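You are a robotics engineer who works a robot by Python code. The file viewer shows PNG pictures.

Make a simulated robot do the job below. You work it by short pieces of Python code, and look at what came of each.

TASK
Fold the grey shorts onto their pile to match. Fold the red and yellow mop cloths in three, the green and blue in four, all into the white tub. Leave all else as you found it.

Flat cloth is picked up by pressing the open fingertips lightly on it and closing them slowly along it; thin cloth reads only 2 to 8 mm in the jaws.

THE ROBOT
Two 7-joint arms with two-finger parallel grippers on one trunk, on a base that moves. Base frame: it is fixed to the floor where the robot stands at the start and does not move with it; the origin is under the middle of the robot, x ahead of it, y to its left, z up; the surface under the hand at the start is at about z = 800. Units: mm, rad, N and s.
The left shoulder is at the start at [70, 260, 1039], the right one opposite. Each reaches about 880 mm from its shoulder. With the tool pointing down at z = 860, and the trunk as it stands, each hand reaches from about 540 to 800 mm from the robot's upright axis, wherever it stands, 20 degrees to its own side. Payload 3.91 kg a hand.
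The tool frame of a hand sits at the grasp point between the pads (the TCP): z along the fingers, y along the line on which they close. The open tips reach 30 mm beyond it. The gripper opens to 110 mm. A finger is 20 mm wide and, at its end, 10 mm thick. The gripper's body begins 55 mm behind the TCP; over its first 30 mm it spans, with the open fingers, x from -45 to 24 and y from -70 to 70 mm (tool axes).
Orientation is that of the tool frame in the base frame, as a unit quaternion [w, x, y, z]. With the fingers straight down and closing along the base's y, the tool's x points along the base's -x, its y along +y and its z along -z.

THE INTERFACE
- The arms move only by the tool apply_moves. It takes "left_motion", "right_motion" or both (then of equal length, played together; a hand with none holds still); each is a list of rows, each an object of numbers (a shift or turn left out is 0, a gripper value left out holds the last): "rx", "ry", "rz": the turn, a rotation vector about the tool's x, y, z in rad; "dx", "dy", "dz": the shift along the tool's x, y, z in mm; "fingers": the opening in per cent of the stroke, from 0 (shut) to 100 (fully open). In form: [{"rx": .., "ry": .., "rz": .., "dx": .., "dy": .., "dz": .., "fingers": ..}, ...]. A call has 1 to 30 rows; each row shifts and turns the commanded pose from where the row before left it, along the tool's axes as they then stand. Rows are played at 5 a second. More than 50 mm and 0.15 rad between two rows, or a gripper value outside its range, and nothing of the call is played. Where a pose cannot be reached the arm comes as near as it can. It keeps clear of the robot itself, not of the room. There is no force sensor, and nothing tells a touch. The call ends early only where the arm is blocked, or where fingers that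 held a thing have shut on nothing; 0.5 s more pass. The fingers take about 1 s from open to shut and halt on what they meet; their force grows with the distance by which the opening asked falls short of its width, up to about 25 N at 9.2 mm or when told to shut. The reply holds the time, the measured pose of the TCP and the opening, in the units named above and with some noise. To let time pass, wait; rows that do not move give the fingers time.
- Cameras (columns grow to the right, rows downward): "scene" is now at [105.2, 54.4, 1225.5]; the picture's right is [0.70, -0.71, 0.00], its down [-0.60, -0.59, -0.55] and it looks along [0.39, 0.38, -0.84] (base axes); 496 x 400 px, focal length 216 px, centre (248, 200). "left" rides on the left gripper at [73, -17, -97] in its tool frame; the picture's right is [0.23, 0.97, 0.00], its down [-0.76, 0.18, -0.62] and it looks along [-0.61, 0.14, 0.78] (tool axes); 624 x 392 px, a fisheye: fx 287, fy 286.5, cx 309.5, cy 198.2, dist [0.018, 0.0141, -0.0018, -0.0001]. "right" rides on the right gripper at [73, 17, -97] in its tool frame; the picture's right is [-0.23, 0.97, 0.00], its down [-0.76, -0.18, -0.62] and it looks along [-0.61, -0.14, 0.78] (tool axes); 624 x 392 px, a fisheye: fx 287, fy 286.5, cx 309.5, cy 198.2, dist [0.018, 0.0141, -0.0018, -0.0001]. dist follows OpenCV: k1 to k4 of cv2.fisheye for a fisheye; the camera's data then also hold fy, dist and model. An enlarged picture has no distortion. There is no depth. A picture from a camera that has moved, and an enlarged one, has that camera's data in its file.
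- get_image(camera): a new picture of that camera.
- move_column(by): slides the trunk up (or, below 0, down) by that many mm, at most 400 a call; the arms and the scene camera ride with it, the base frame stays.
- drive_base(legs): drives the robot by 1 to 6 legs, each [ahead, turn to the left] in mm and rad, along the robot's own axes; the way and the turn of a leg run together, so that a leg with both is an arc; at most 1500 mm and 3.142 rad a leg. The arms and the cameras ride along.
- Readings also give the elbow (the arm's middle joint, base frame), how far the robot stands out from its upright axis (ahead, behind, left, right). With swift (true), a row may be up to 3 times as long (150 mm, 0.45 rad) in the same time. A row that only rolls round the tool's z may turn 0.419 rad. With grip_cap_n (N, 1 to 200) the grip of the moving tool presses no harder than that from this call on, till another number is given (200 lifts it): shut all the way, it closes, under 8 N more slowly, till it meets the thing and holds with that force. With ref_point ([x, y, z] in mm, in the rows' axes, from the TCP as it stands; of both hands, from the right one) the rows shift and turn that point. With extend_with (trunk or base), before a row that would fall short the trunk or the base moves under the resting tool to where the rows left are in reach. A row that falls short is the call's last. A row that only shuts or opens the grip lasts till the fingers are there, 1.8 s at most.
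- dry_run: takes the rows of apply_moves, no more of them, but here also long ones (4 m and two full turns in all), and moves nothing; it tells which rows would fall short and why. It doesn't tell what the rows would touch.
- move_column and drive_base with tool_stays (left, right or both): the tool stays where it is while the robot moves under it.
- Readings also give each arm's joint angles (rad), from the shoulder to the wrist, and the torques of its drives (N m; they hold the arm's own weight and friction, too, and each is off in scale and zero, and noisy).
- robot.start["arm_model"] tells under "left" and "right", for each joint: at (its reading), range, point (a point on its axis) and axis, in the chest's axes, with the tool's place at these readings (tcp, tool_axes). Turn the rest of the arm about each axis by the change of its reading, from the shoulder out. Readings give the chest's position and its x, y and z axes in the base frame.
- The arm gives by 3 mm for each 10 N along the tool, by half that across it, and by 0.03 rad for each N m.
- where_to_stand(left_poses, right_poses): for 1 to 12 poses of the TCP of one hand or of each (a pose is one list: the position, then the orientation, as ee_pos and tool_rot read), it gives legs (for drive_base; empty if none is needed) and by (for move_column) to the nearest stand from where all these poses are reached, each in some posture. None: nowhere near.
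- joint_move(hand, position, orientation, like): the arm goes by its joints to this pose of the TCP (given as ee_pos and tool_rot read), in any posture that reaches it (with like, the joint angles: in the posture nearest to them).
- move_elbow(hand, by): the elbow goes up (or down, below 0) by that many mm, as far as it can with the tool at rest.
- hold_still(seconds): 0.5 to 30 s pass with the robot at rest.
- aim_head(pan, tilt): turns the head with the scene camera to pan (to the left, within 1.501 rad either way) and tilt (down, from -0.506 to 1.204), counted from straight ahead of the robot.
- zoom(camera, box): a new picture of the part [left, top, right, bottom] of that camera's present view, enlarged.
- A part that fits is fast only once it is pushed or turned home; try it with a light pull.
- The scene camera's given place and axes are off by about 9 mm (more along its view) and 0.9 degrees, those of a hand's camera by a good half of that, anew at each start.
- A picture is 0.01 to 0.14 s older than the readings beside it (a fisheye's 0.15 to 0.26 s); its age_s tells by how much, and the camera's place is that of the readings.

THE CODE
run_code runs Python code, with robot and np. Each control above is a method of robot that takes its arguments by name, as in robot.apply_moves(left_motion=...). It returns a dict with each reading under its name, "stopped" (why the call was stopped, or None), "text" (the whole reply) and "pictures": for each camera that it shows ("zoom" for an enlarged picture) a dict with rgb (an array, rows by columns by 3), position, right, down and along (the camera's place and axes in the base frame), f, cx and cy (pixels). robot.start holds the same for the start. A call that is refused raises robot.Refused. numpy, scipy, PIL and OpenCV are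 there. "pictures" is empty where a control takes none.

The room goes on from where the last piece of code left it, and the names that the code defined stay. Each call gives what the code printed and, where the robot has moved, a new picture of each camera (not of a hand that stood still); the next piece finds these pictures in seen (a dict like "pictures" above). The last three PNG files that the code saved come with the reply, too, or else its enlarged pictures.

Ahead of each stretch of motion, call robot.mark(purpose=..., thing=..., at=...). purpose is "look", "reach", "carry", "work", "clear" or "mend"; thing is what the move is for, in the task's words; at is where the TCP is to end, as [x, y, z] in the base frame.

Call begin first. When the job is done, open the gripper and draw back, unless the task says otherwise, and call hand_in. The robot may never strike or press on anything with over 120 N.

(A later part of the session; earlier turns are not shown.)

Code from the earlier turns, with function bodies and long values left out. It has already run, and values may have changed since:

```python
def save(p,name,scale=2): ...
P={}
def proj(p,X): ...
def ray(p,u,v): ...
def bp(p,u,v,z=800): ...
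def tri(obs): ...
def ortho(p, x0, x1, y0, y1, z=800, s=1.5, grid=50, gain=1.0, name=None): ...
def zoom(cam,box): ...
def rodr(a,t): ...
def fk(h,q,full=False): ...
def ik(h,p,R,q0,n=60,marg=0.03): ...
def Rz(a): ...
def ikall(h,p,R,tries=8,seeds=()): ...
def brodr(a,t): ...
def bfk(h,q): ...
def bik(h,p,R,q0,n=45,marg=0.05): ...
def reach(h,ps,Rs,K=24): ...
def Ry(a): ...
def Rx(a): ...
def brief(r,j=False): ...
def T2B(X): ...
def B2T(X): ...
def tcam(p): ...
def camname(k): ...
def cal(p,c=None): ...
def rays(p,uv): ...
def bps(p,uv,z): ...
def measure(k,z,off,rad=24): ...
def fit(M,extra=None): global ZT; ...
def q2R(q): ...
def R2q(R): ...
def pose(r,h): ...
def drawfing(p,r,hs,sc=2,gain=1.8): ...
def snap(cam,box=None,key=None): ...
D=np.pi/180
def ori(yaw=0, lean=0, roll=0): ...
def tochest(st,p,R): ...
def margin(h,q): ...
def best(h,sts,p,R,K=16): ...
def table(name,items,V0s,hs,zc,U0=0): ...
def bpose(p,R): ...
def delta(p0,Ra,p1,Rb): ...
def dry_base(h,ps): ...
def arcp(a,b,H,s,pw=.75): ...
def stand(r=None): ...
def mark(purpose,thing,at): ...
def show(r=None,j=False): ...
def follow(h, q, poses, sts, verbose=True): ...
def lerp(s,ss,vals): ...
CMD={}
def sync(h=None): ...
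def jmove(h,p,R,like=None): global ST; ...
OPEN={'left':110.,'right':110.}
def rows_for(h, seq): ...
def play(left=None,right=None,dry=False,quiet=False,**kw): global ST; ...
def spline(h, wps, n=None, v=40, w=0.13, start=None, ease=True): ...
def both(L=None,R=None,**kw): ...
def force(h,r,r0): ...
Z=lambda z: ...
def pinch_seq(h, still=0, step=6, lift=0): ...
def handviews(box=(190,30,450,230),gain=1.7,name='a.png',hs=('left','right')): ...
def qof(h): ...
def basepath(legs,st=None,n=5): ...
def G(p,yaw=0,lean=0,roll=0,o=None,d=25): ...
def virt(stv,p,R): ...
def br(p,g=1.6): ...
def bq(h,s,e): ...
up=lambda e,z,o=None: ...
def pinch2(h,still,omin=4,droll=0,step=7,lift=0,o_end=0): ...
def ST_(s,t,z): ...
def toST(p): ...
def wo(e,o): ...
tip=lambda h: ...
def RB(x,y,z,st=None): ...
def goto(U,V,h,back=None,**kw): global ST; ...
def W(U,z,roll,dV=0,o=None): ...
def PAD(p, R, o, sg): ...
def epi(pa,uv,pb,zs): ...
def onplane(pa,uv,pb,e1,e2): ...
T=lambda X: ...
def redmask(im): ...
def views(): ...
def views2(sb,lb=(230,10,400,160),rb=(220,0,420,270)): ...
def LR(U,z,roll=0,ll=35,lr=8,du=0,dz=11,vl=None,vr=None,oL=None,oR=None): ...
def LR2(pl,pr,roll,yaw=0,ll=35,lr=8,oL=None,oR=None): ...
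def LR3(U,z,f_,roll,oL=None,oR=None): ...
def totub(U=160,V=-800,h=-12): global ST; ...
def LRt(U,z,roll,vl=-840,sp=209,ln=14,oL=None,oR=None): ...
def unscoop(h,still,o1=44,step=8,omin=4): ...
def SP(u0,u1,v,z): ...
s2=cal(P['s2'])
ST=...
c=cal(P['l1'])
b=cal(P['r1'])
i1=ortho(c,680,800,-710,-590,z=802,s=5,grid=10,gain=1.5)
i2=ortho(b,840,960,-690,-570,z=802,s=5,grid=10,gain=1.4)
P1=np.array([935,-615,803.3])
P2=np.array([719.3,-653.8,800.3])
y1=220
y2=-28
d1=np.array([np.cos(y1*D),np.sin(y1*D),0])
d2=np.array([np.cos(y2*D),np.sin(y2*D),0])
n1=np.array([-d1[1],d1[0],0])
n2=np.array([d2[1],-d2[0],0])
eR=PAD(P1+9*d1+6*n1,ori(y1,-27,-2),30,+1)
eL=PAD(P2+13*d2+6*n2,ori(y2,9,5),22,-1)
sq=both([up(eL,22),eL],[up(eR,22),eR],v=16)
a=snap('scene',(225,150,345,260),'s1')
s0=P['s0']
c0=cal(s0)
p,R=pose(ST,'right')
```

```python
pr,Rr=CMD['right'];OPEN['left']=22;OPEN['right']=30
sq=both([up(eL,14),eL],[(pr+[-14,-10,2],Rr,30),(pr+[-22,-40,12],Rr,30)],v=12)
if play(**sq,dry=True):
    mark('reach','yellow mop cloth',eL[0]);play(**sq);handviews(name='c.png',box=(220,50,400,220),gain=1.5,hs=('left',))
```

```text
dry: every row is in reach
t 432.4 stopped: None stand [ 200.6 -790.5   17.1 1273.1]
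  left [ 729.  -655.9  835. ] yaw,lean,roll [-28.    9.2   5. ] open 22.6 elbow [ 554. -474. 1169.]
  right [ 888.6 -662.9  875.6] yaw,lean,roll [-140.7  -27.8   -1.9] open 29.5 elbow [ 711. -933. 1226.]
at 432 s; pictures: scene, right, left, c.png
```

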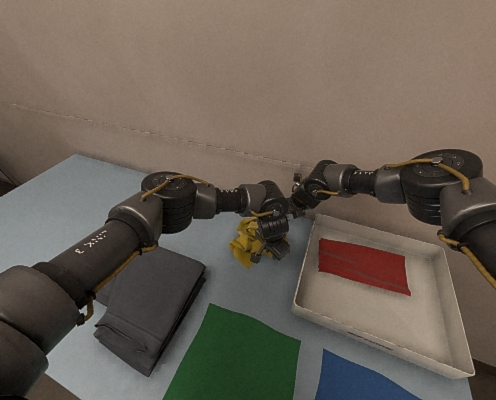

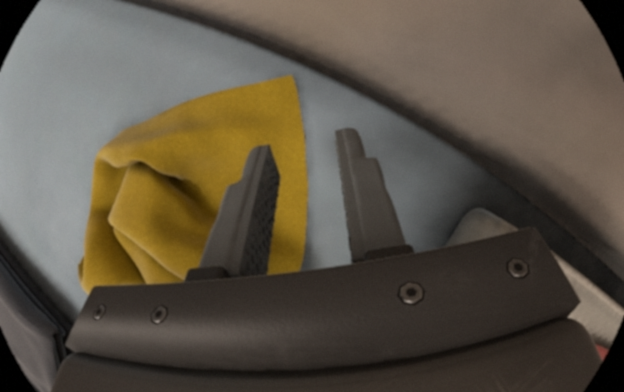

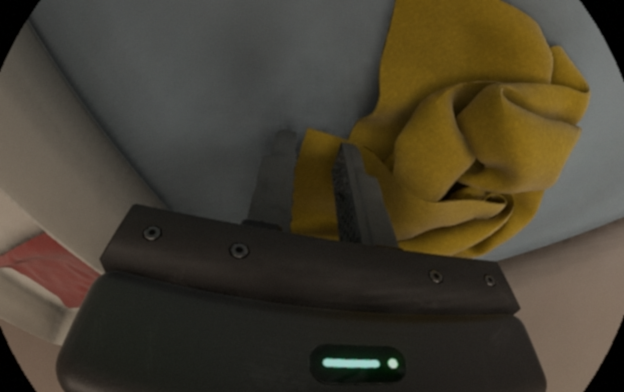

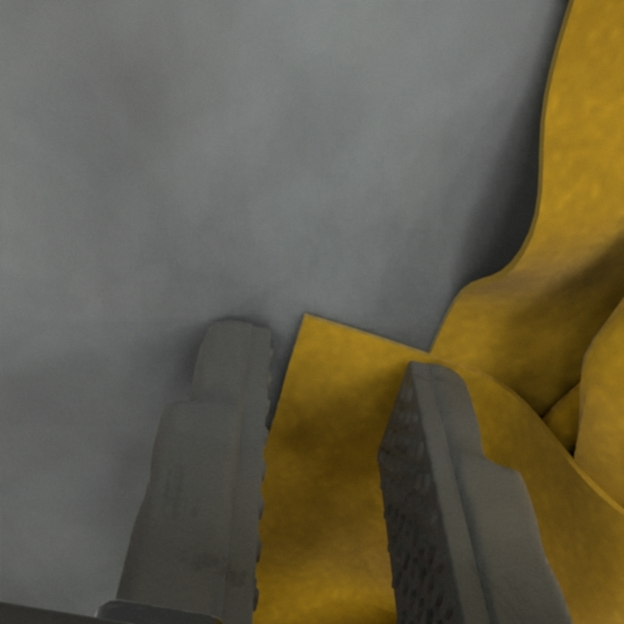

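```python
sl=pinch2('left',+1,omin=3,droll=3,step=4.5)
sl+=[(sl[-1][0]+np.array([-.6,0,4.])*k,sl[-1][1],0) for k in(1.5,4,7)]
mark('work','yellow mop cloth',sl[-1][0]);play(left=sl);handviews(name='c.png',box=(220,50,400,220),gain=1.5,hs=('left',))
dr=spline('left',[G((670,-655,850),-30,14,8,d=30),G((570,-640,860),-35,18,8,d=30)],v=22);play(left=dr,dry=True)
```

```text
t 434.8 stopped: None stand [ 201.5 -790.7   17.1 1272.9]
  left [ 728.6 -648.3  859.1] yaw,lean,roll [-27.9   9.1   7.9] open 1.7 elbow [ 557. -468. 1184.]
  right [ 889.2 -663.5  875.3] yaw,lean,roll [-140.7  -27.8   -1.9] open 29.5 elbow [ 711. -933. 1226.]
dry: every row is in reach
at 435 s; pictures: scene, left, c.png
```

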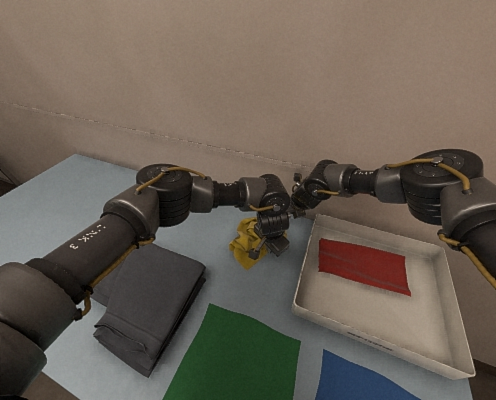

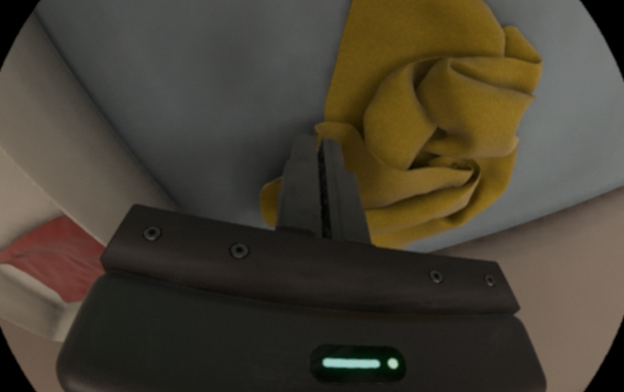

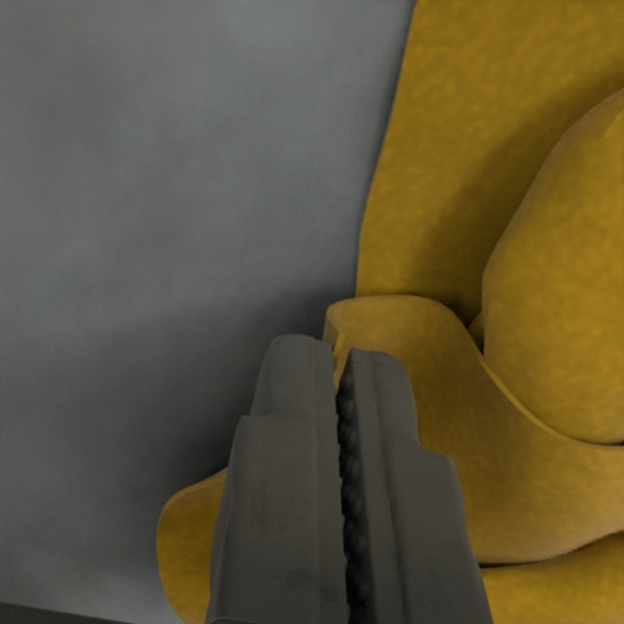

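```python
rr=spline('right',[G((850,-660,865),-165,-18,-2,o=30,d=30)],n=len(dr)+3)
if play(left=dr,right=rr,dry=True):
    mark('work','yellow mop cloth',dr[-1][0]);play(left=dr,right=rr)
    a=snap('scene',(190,200,320,320),'s1');save(br(a,1.5),'a.png',2)
    b=snap('right',(130,0,470,280),'r1');ortho(cal(b),700,950,-750,-500,z=802,s=3,grid=10,gain=1.3,name='b.png')
```

```text
dry: every row is in reach
t 437.8 stopped: None stand [ 201.6 -790.1   17.1 1272.5]
  left [ 561.8 -638.3  888.3] yaw,lean,roll [-34.8  18.2   7.9] open 1.7 elbow [ 552. -411. 1225.]
  right [ 841.3 -664.2  892.8] yaw,lean,roll [-164.9  -17.5   -2.3] open 29.5 elbow [ 704. -901. 1237.]
at 438 s; pictures: scene, right, left, a.png, b.png
```

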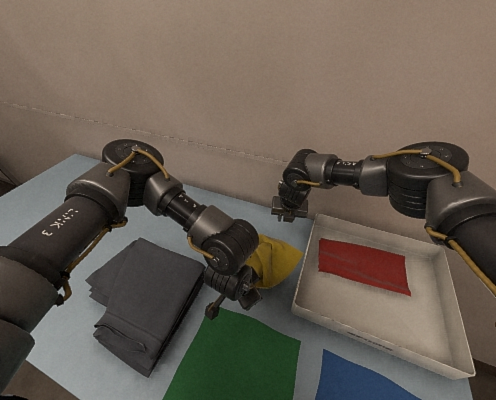

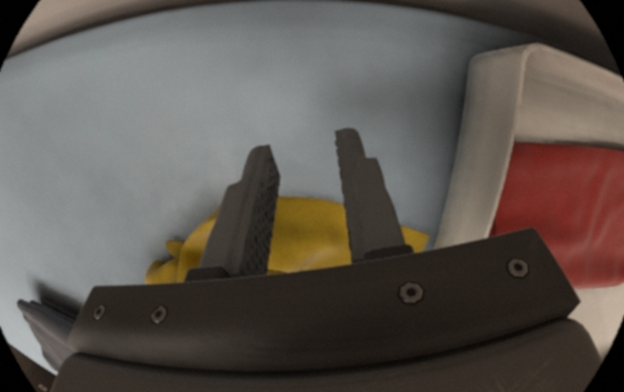

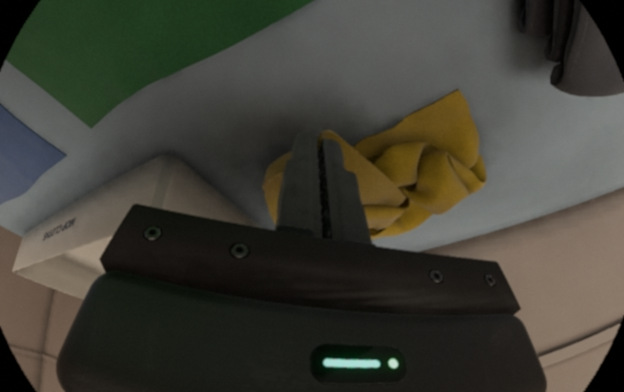

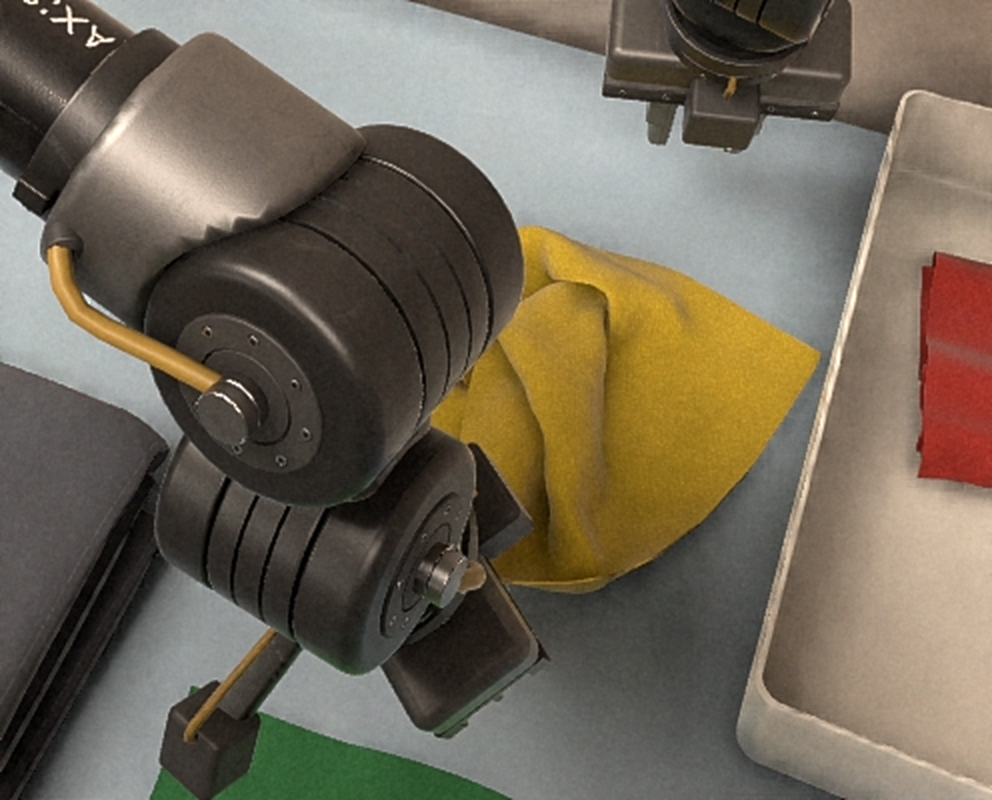

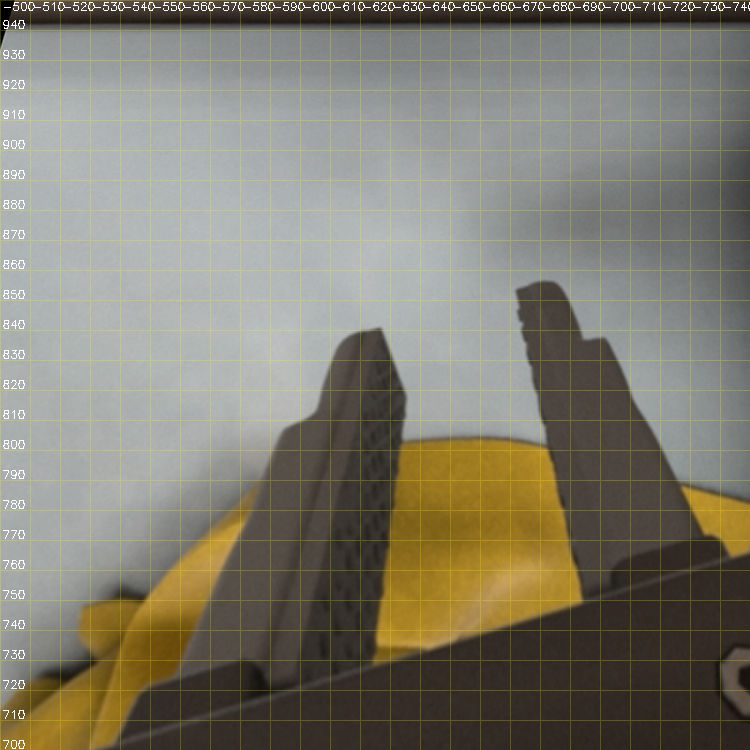

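```python
dl=spline('left',[G((578,-590,885),-45,18,6,d=30),G((588,-525,895),-55,20,4,d=30)],v=20)
rr=spline('right',[G((745,-700,885),135,8,-3,o=30,d=30)],v=22,w=.12)
if play(left=dl,right=rr,dry=True):
    mark('work','yellow mop cloth',dl[-1][0]);play(left=dl,right=rr)
    a=snap('scene',(190,200,320,320),'s1');save(br(a,1.5),'a.png',2)
    b=snap('right',(150,0,470,260),'r1');ortho(cal(b),650,830,-790,-610,z=802,s=4,grid=10,gain=1.3,name='b.png')
```

```text
dry: every row is in reach
t 440.7 stopped: None stand [ 201.6 -790.5   17.1 1273.8]
  left [ 581.4 -518.1  923.4] yaw,lean,roll [-55.   20.2   4.2] open 1.7 elbow [ 446. -240. 1249.]
  right [ 747.4 -705.3  914.7] yaw,lean,roll [135.    8.4  -2.8] open 29.5 elbow [ 719. -965. 1233.]
at 441 s; pictures: scene, right, left, a.png, b.png
```

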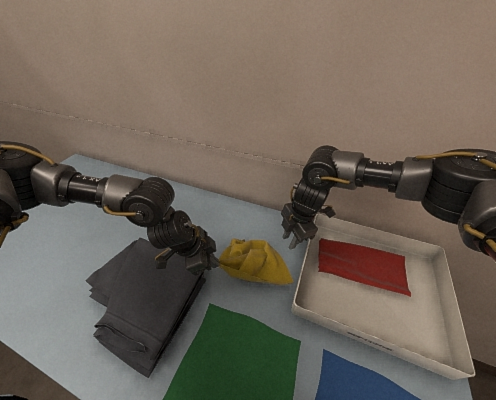

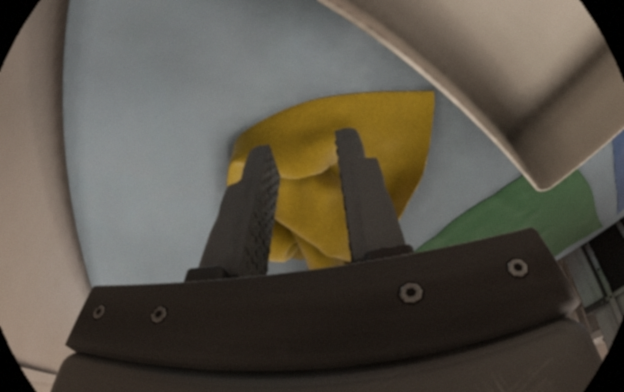

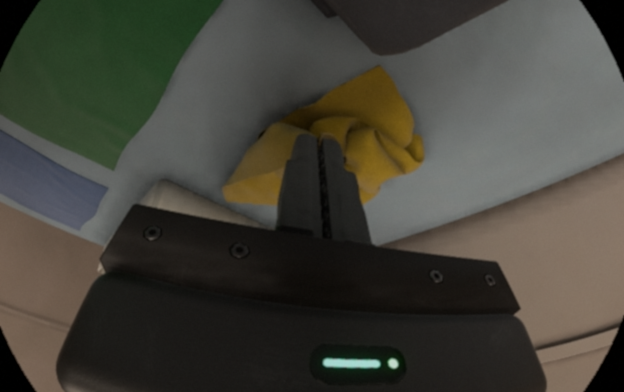

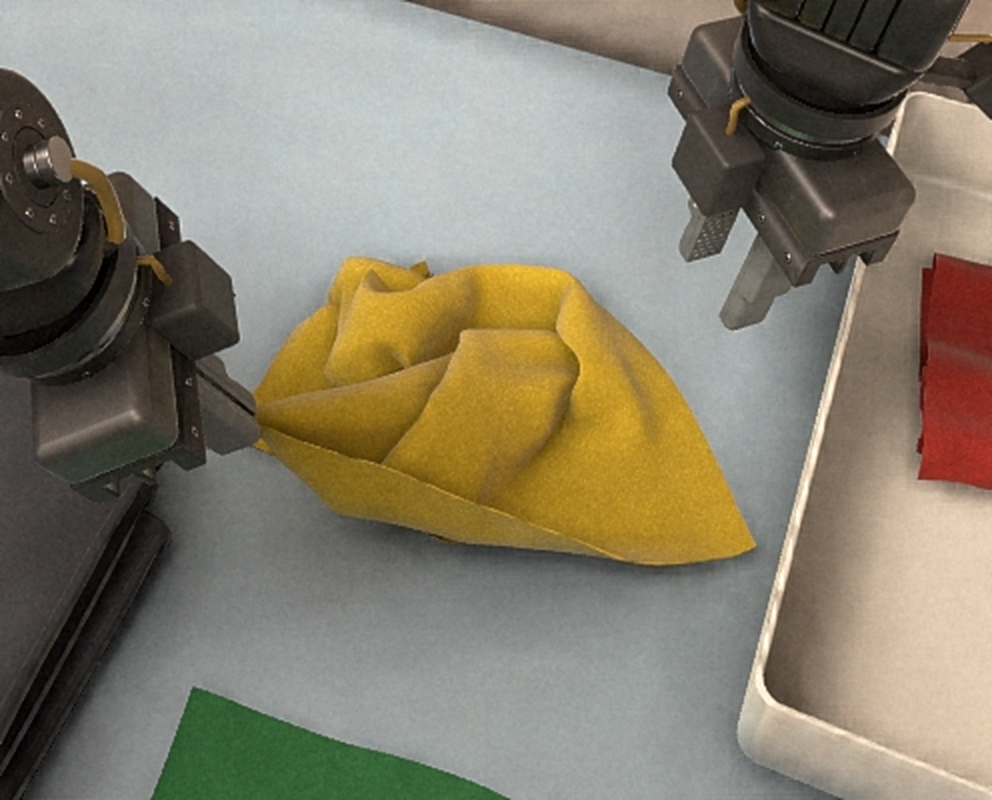

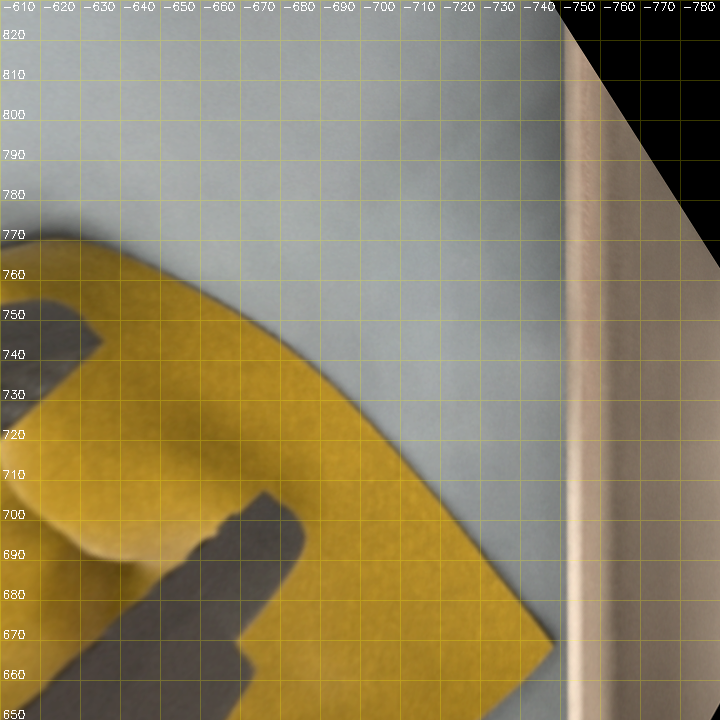

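```python
dl=spline('left',[G((622,-462,905),-70,22,2,d=30)],v=16)
rr=spline('right',[G((655,-695,875),120,8,-3,o=30,d=30)],v=18,w=.12)
if play(left=dl,right=rr,dry=True):
    mark('work','yellow mop cloth',dl[-1][0]);play(left=dl,right=rr)
    a=snap('scene',(190,210,320,330),'s1');save(br(a,1.5),'a.png',2)
    b=snap('right',(150,0,470,260),'r1');ortho(cal(b),570,750,-790,-610,z=802,s=4,grid=10,gain=1.3,name='b.png')
```

```text
dry: every row is in reach
t 442.7 stopped: None stand [ 201.8 -790.5   17.1 1272.6]
  left [ 618.7 -452.2  933. ] yaw,lean,roll [-69.8  22.1   2.3] open 1.7 elbow [ 412. -212. 1260.]
  right [ 656.1 -700.7  905.8] yaw,lean,roll [120.3   8.3  -2.9] open 29.5 elbow [ 716. -962. 1220.]
at 443 s; pictures: scene, right, left, a.png, b.png
```

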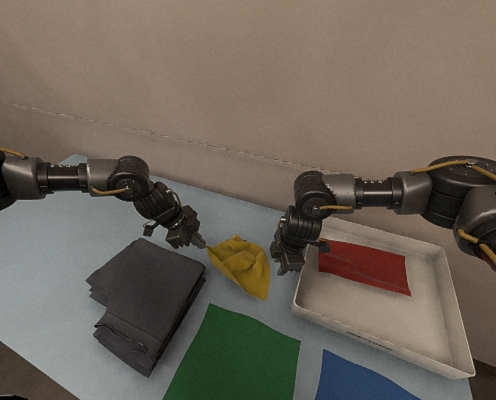

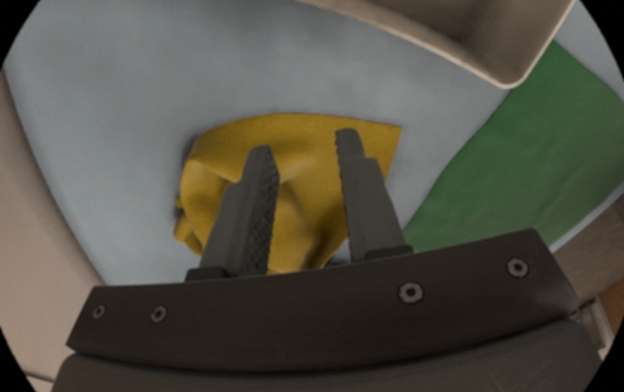

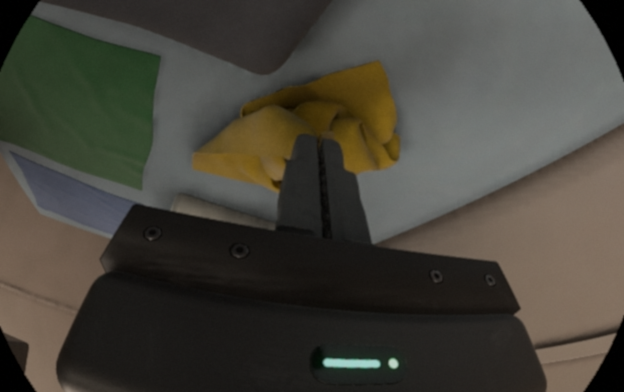

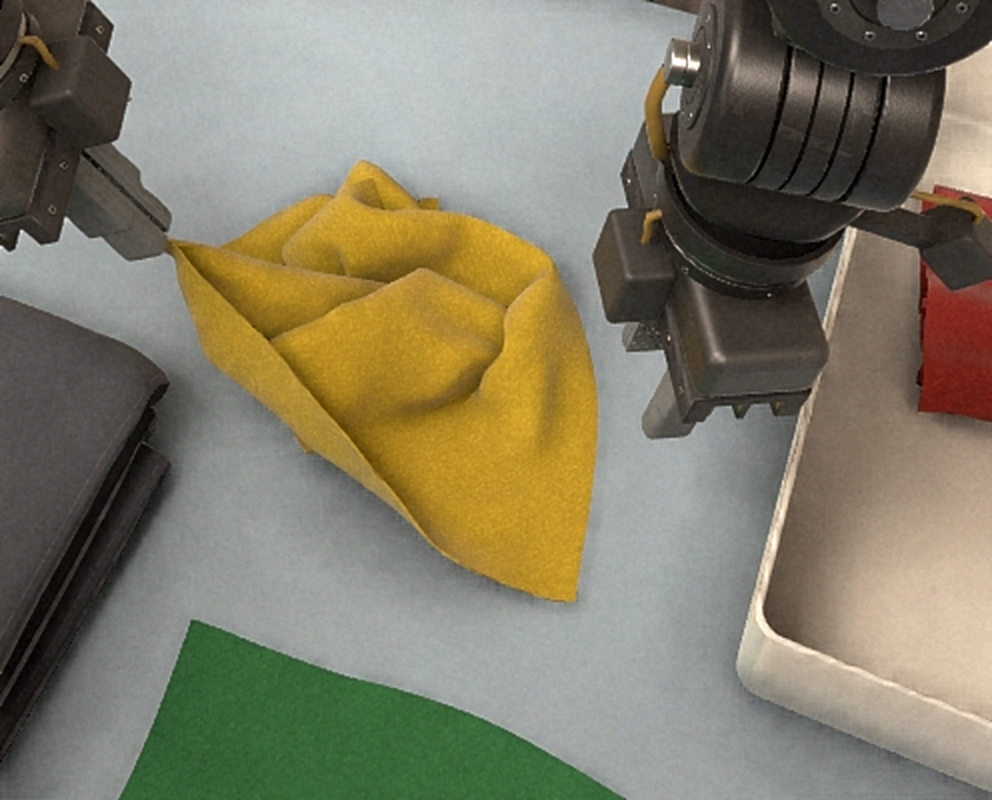

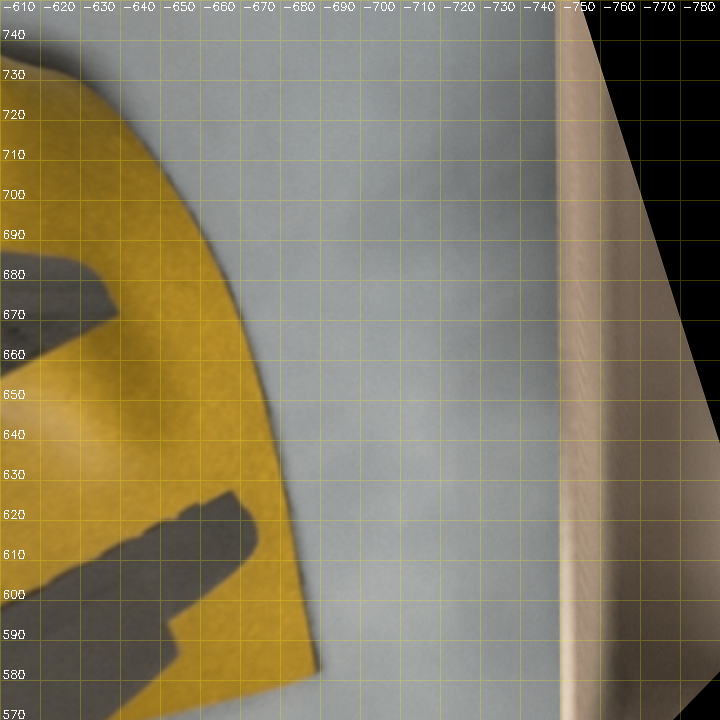

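```python
P1=np.array([582,-690,800.3]);y1=105
d1=np.array([np.cos(y1*D),np.sin(y1*D),0]);n1=np.array([-d1[1],d1[0],0])
eR=PAD(P1+14*d1+7*n1,ori(y1,9,-4),28,+1)
sq=both([G((622,-468,895),-72,22,2,d=30)],[up(eR,24),eR],v=16)
if play(**sq,dry=True):
    mark('reach','yellow mop cloth',eR[0]);play(**sq);i0=br(snap('right',(220,50,400,220)),1.5)
    sr=pinch2('right',-1,omin=3,droll=-3,step=5)
    sr+=[(sr[-1][0]+np.array([0,.8,4.])*k,sr[-1][1],0) for k in(1.5,4,8)]
    play(right=sr);save(np.concatenate([i0,br(snap('right',(220,50,400,220)),1.5)],1),'a.png',1)
```

```text
dry: every row is in reach
t 445.2 stopped: None stand [ 201.5 -790.3   17.1 1272.7]
  left [ 619.  -458.   922.9] yaw,lean,roll [-72.1  22.1   2.2] open 1.7 elbow [ 418. -217. 1253.]
  right [ 584.  -680.7  832.3] yaw,lean,roll [105.2   9.   -3.9] open 29.3 elbow [ 691. -926. 1149.]
t 447.5 stopped: None stand [ 201.3 -790.2   17.1 1273. ]
  left [ 619.  -457.8  923. ] yaw,lean,roll [-72.1  22.1   2.2] open 1.7 elbow [ 418. -217. 1254.]
  right [ 594.4 -671.8  863.9] yaw,lean,roll [105.2   9.3  -6.5] open 0.7 elbow [ 697. -918. 1174.]
at 448 s; pictures: scene, right, left, a.png
```

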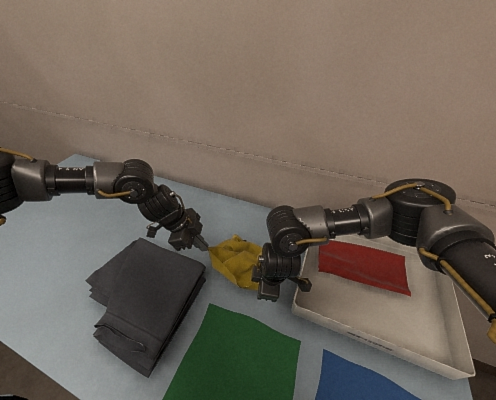

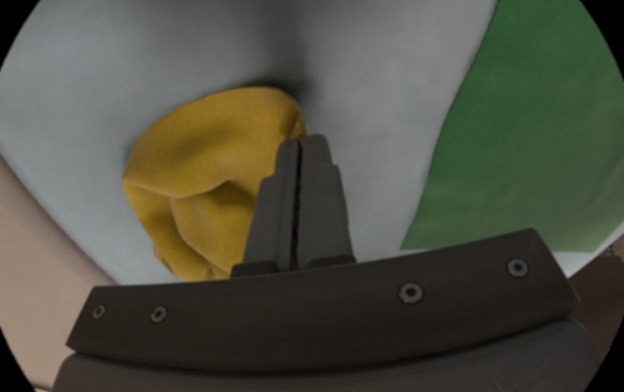

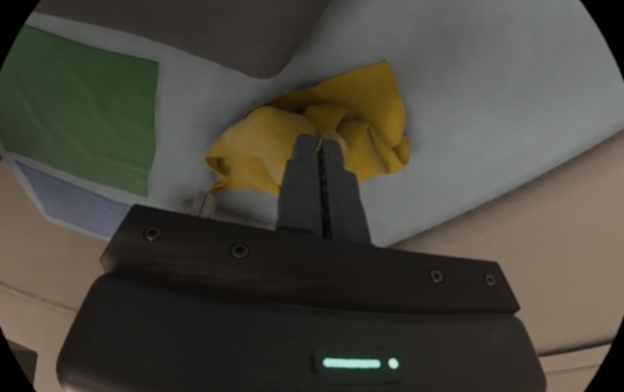

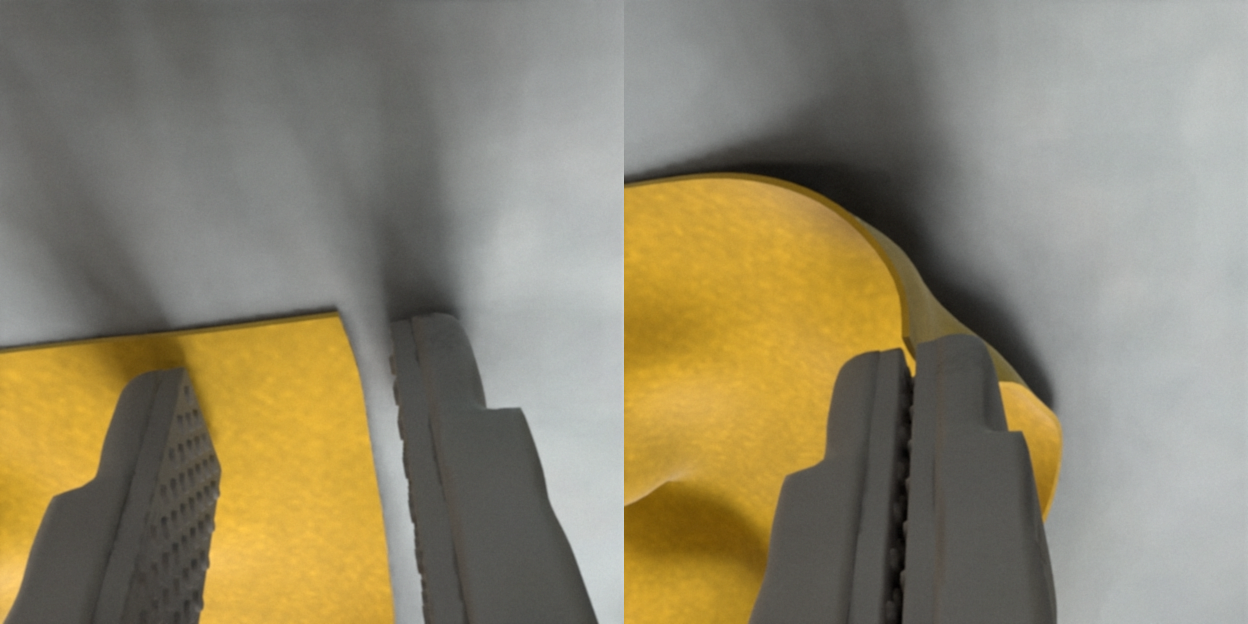

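```python
def LRb(x,z,roll=0,yc=0,sp=238,ll=20,lr=18,st=None):
    st=st or stand();return G(RB(x,yc+sp/2,z,st),-90+st[2],ll,roll,d=30),G(RB(x,yc-sp/2,z,st),90+st[2],lr,-roll,d=30)
wp=[LRb(490,990,4,yc=75,sp=226,lr=12),LRb(520,1100,8,yc=50,sp=234),LRb(520,1195,12,yc=20,sp=236,ll=24,lr=24)]
sq=both([w[0] for w in wp],[w[1] for w in wp],v=28)
if play(**sq,dry=True):
    mark('carry','yellow mop cloth',(560,70,1300));play(**sq,quiet=True)
    ST=robot.move_column(by=140);sync();show()
    a=snap('scene',(170,120,350,310),'s1');save(br(a,1.5),'a.png',2);handviews(name='b.png',box=(180,0,440,260))
```

```text
dry: every row is in reach
t 456.9 stopped: None stand [ 202.3 -790.2   17.1 1413.2]
  left [ 650.6 -495.9 1360.7] yaw,lean,roll [-72.9  24.3  11.8] open 1.7 elbow [ 395. -242. 1570.]
  right [ 728.3 -744.9 1360.8] yaw,lean,roll [107.2  24.  -11.6] open 0.5 elbow [  688. -1098.  1554.]
at 460 s; pictures: scene, right, left, a.png, b.png
```

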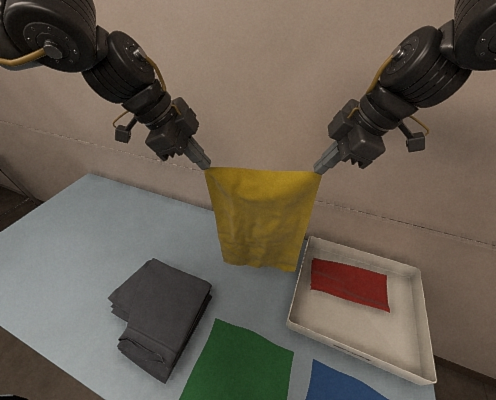

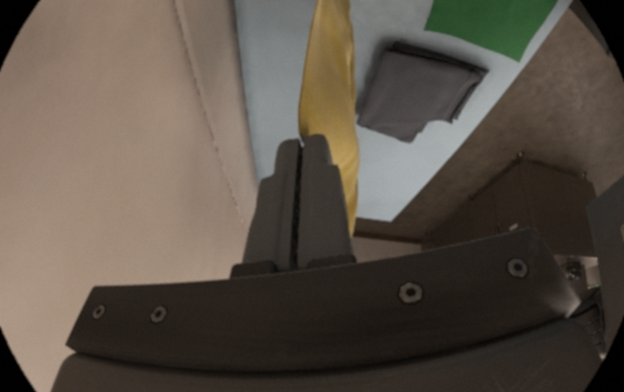

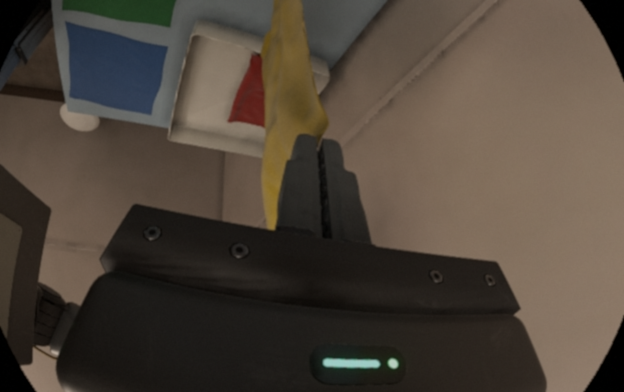

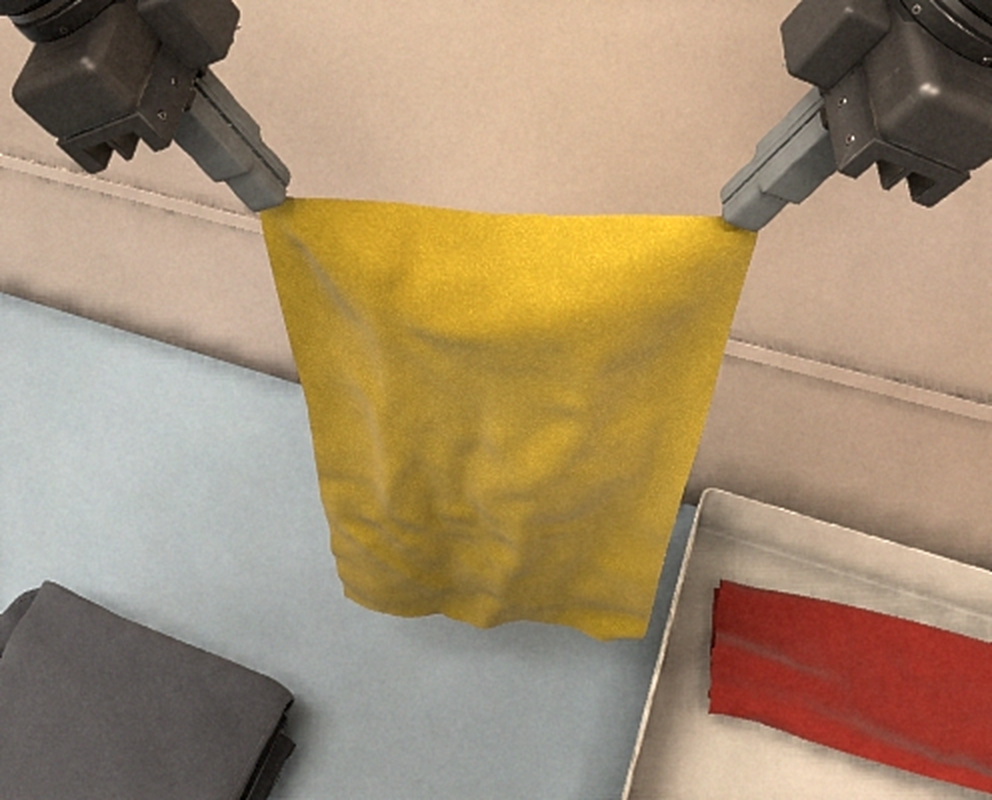

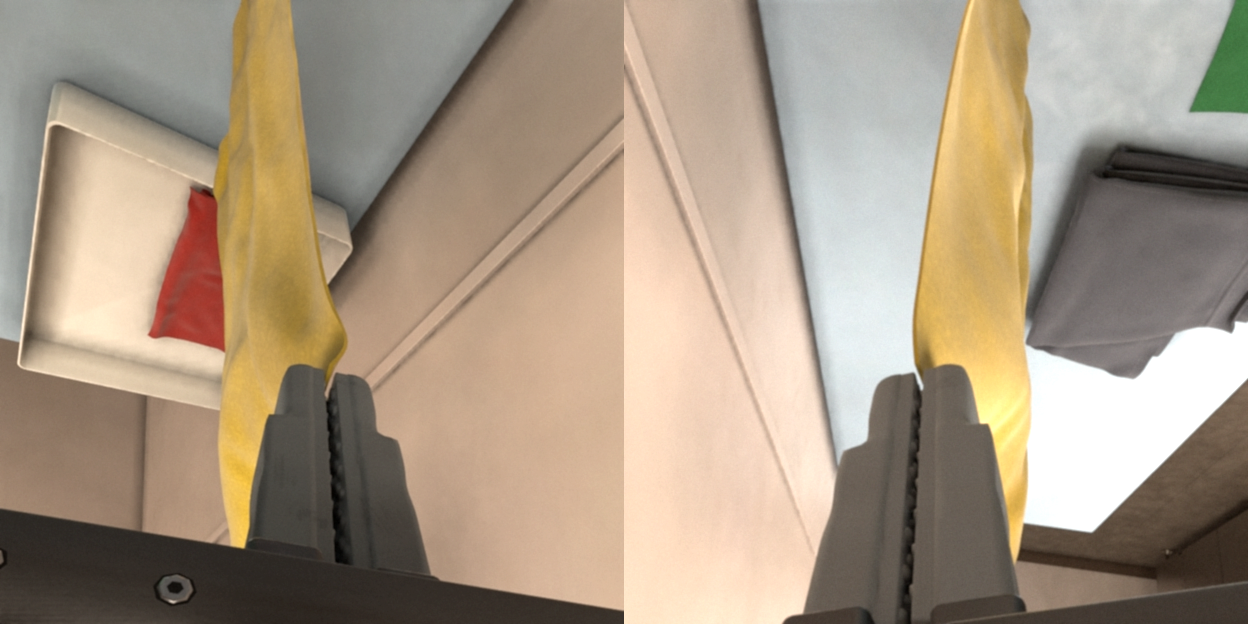

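```python
st=stand();r=160;h0=st[2]*D
legs=[[float(-r*(h0+np.pi/2)),float(-(h0+np.pi/2))],[float(-(45-(st[1]+r*np.cos(h0)))),0.],[0.,float(np.pi/2)]];print(legs)
mark('carry','yellow mop cloth',(560,45,1300))
ST=robot.drive_base(legs=legs);print(ST['stopped']);ST=robot.hold_still(seconds=2);sync();show()
a=snap('scene',(160,120,340,310),'s1');save(br(a,1.5),'a.png',2)
```

```text
[[-299.04011875695113, -1.8690007422309447], [-682.2140373000226, 0.0], [0.0, 1.5707963267948966]]
None
t 475.1 stopped: None stand [-1.5600e+01  4.1700e+01  6.0000e-01  1.4133e+03]
  left [ 497.5  196.7 1361.9] yaw,lean,roll [-89.1  24.2  11.9] open 1.7 elbow [ 326.  513. 1570.]
  right [ 501.8  -64.8 1361.9] yaw,lean,roll [ 90.6  24.3 -11.5] open 0.7 elbow [ 363. -392. 1553.]
at 476 s; pictures: scene, right, left, a.png
```

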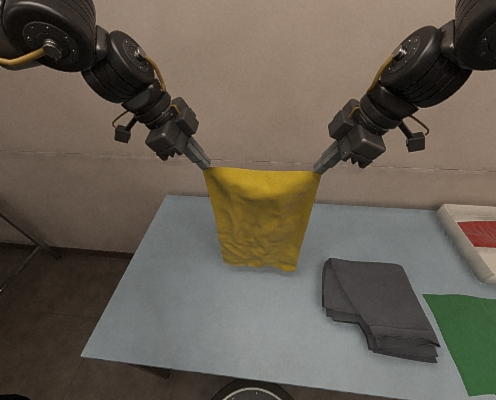

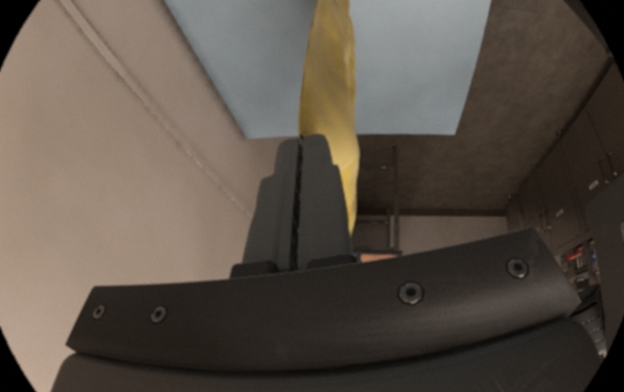

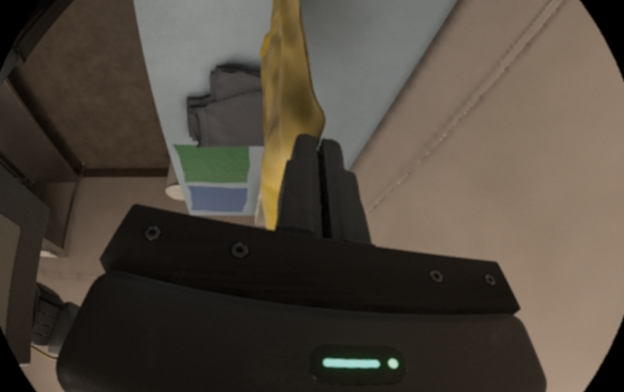

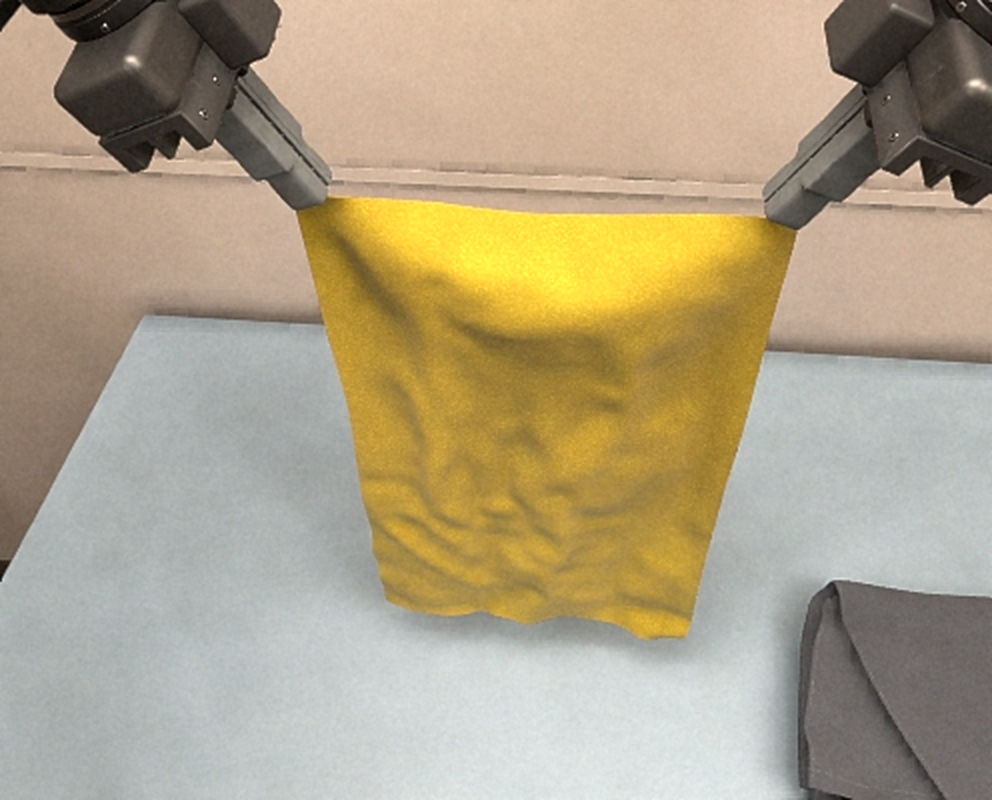

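```python
s1=cal(P['s1'])
for uv in[(387,600),(540,620),(688,636)]:
    d=ray(s1,uv[0]/2,uv[1]/2);print((s1['position']+d*(505-s1['position'][0])/d[0]).round())
print(tip('left'),tip('right'))
def LRy(x,z,roll,ln=16,sp=241): return LRb(x,z,roll,yc=20,sp=sp,ll=ln,lr=ln)
wp=[LRy(595,1292,22,22,239),LRy(612,1245,24,20),LRy(552,1210,22,18),LRy(485,1160,20),LRy(385,1052,14,14),LRy(292,947,8,12)]
sq=both([w[0] for w in wp],[w[1] for w in wp],v=26);print(len(sq['left']))
ok=play(**sq,dry=True)
```

```text
[505. 188. 901.]
[505.  57. 892.]
[505. -68. 888.]
[ 503.30651087  184.46095745 1335.1265449 ] [ 507.12634397  -52.41089787 1335.09985514]
25
dry: every row is in reach
at 481 s; pictures: scene
```

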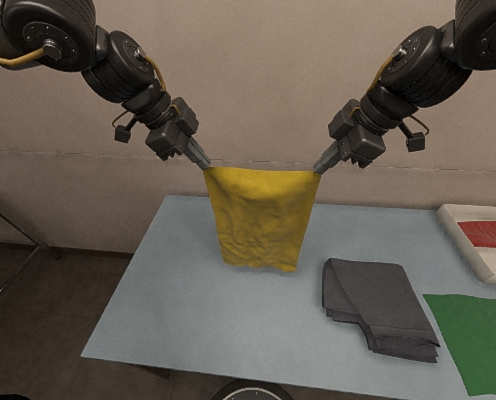

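```python
wp=[LRy(595,1296,22,22,239),LRy(612,1256,24,20),LRy(552,1216,22,18),LRy(483,1164,20),LRy(383,1056,14,14),LRy(290,948,8,12)]
sq=both([w[0] for w in wp],[w[1] for w in wp],v=26)
if play(**sq,dry=True):
    mark('work','yellow mop cloth',wp[-1][0][0]);play(**sq)
    a=snap('scene',(170,235,340,370),'s1');save(br(a,1.3),'a.png',2)
    ortho(cal(a),230,650,-150,250,z=802,s=2.2,gain=1.3,name='b.png')
```

```text
dry: every row is in reach
t 491.9 stopped: None stand [-1.5800e+01  4.1000e+01  6.0000e-01  1.4133e+03]
  left [269.  190.8 977. ] yaw,lean,roll [-89.5  12.    8.4] open 1.7 elbow [ 388.  430. 1293.]
  right [271.3 -62.  976.5] yaw,lean,roll [90.3 12.3 -8.2] open 0.5 elbow [ 404. -288. 1279.]
at 493 s; pictures: scene, right, left, a.png, b.png
```

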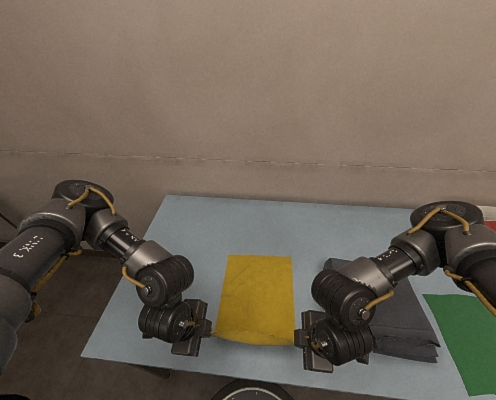

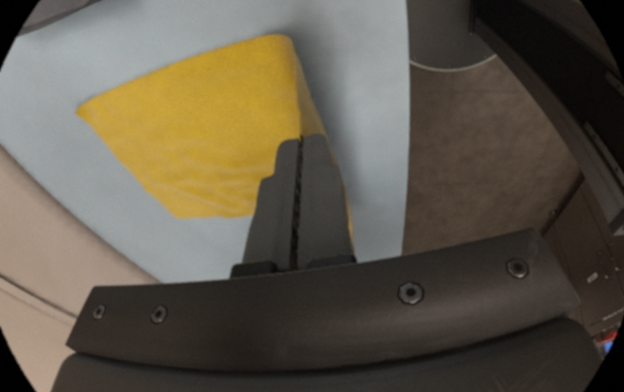

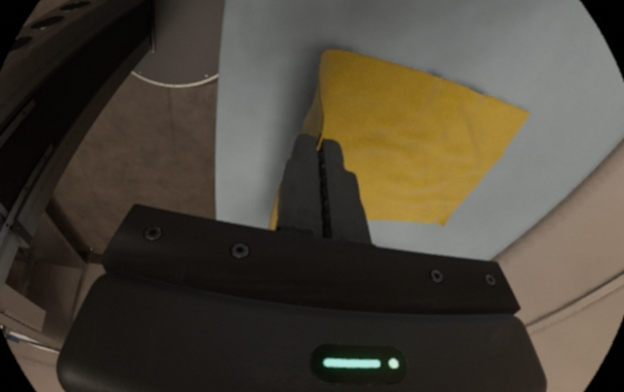

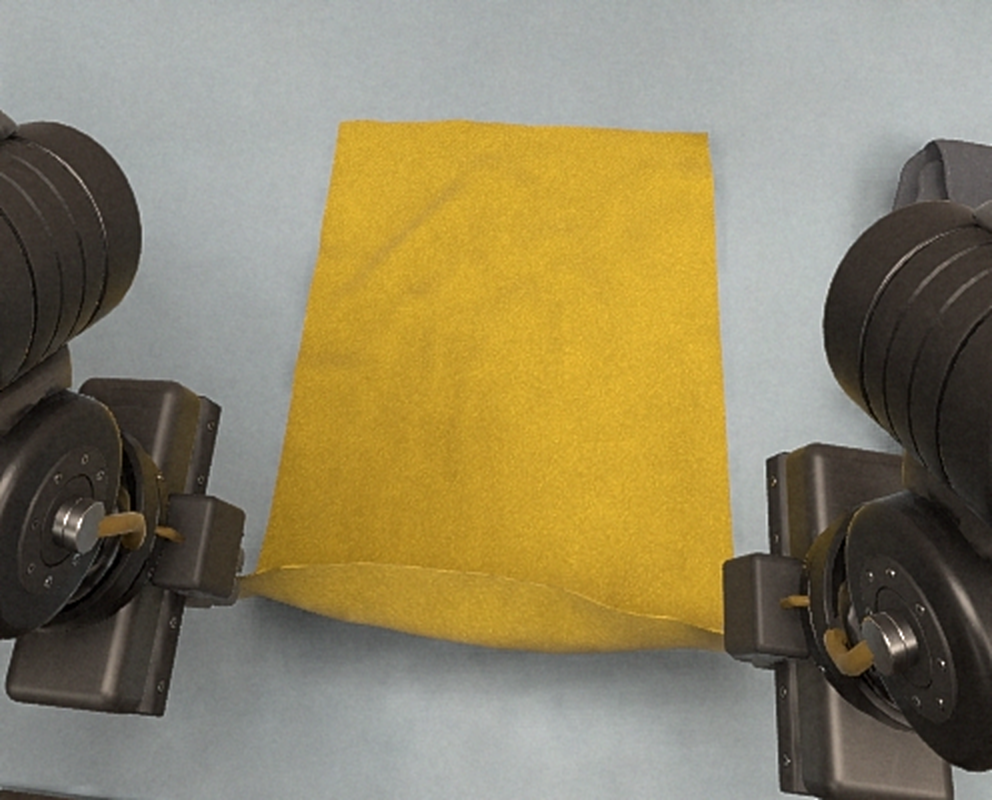

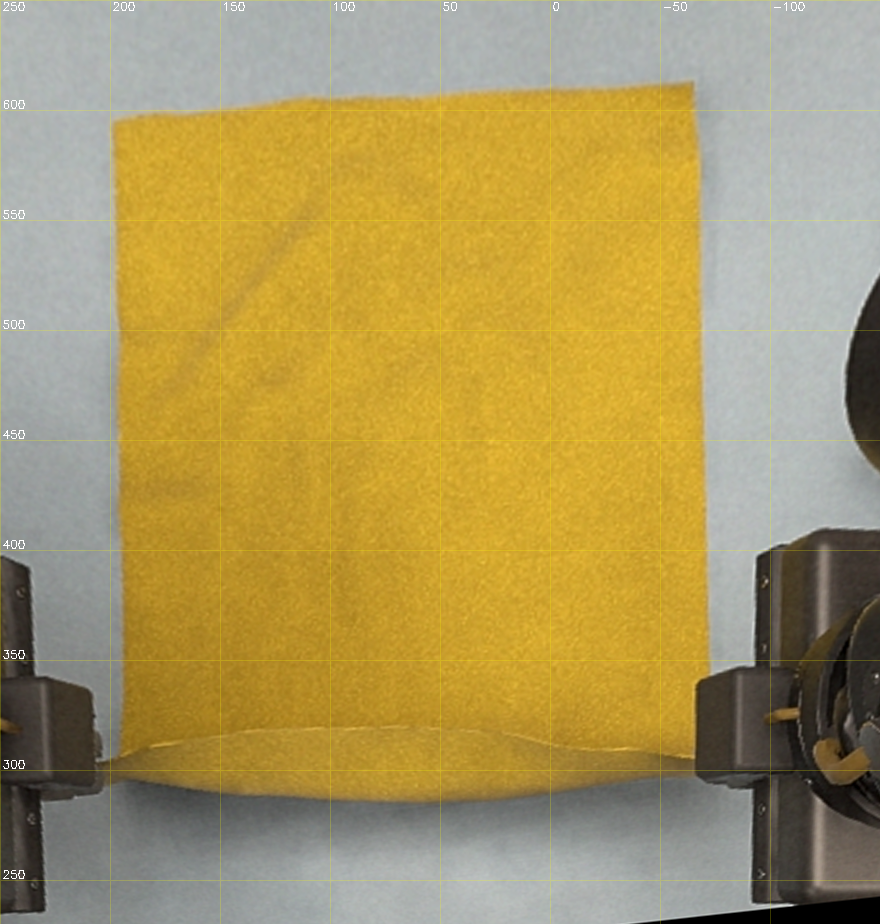

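```python
def LR4(U,z,f_,roll): return LR2((U-4*f_,184+1*f_,z),(U+3+2*f_,-57-1.5*f_,z),roll,1.2,ll=12,lr=12)
wp=[LR4(325,943,.3,0),LR4(385,908,.6,-7),LR4(428,855,.9,-13),LR4(444,812,1,-16)]
sq=both([w[0] for w in wp],[w[1] for w in wp],v=19);print(len(sq['left']))
if play(**sq,dry=True):
    mark('work','yellow mop cloth',wp[-1][0][0]);play(**sq)
    a=snap('scene',(170,235,340,370),'s1')
    ortho(cal(a),230,650,-150,250,z=804,s=2.2,gain=1.2,name='b.png');handviews(name='c.png',box=(150,0,470,280),gain=1.3)
```

```text
16
dry: every row is in reach
t 501.6 stopped: None stand [-1.580e+01  4.160e+01  6.000e-01  1.414e+03]
  left [448.3 191.  840.8] yaw,lean,roll [-88.9  12.2 -15.8] open 1.7 elbow [ 387.  370. 1249.]
  right [457.2 -63.7 840.3] yaw,lean,roll [90.9 12.1 15.8] open 0.7 elbow [ 391. -247. 1238.]
at 504 s; pictures: scene, right, left, b.png, c.png
```

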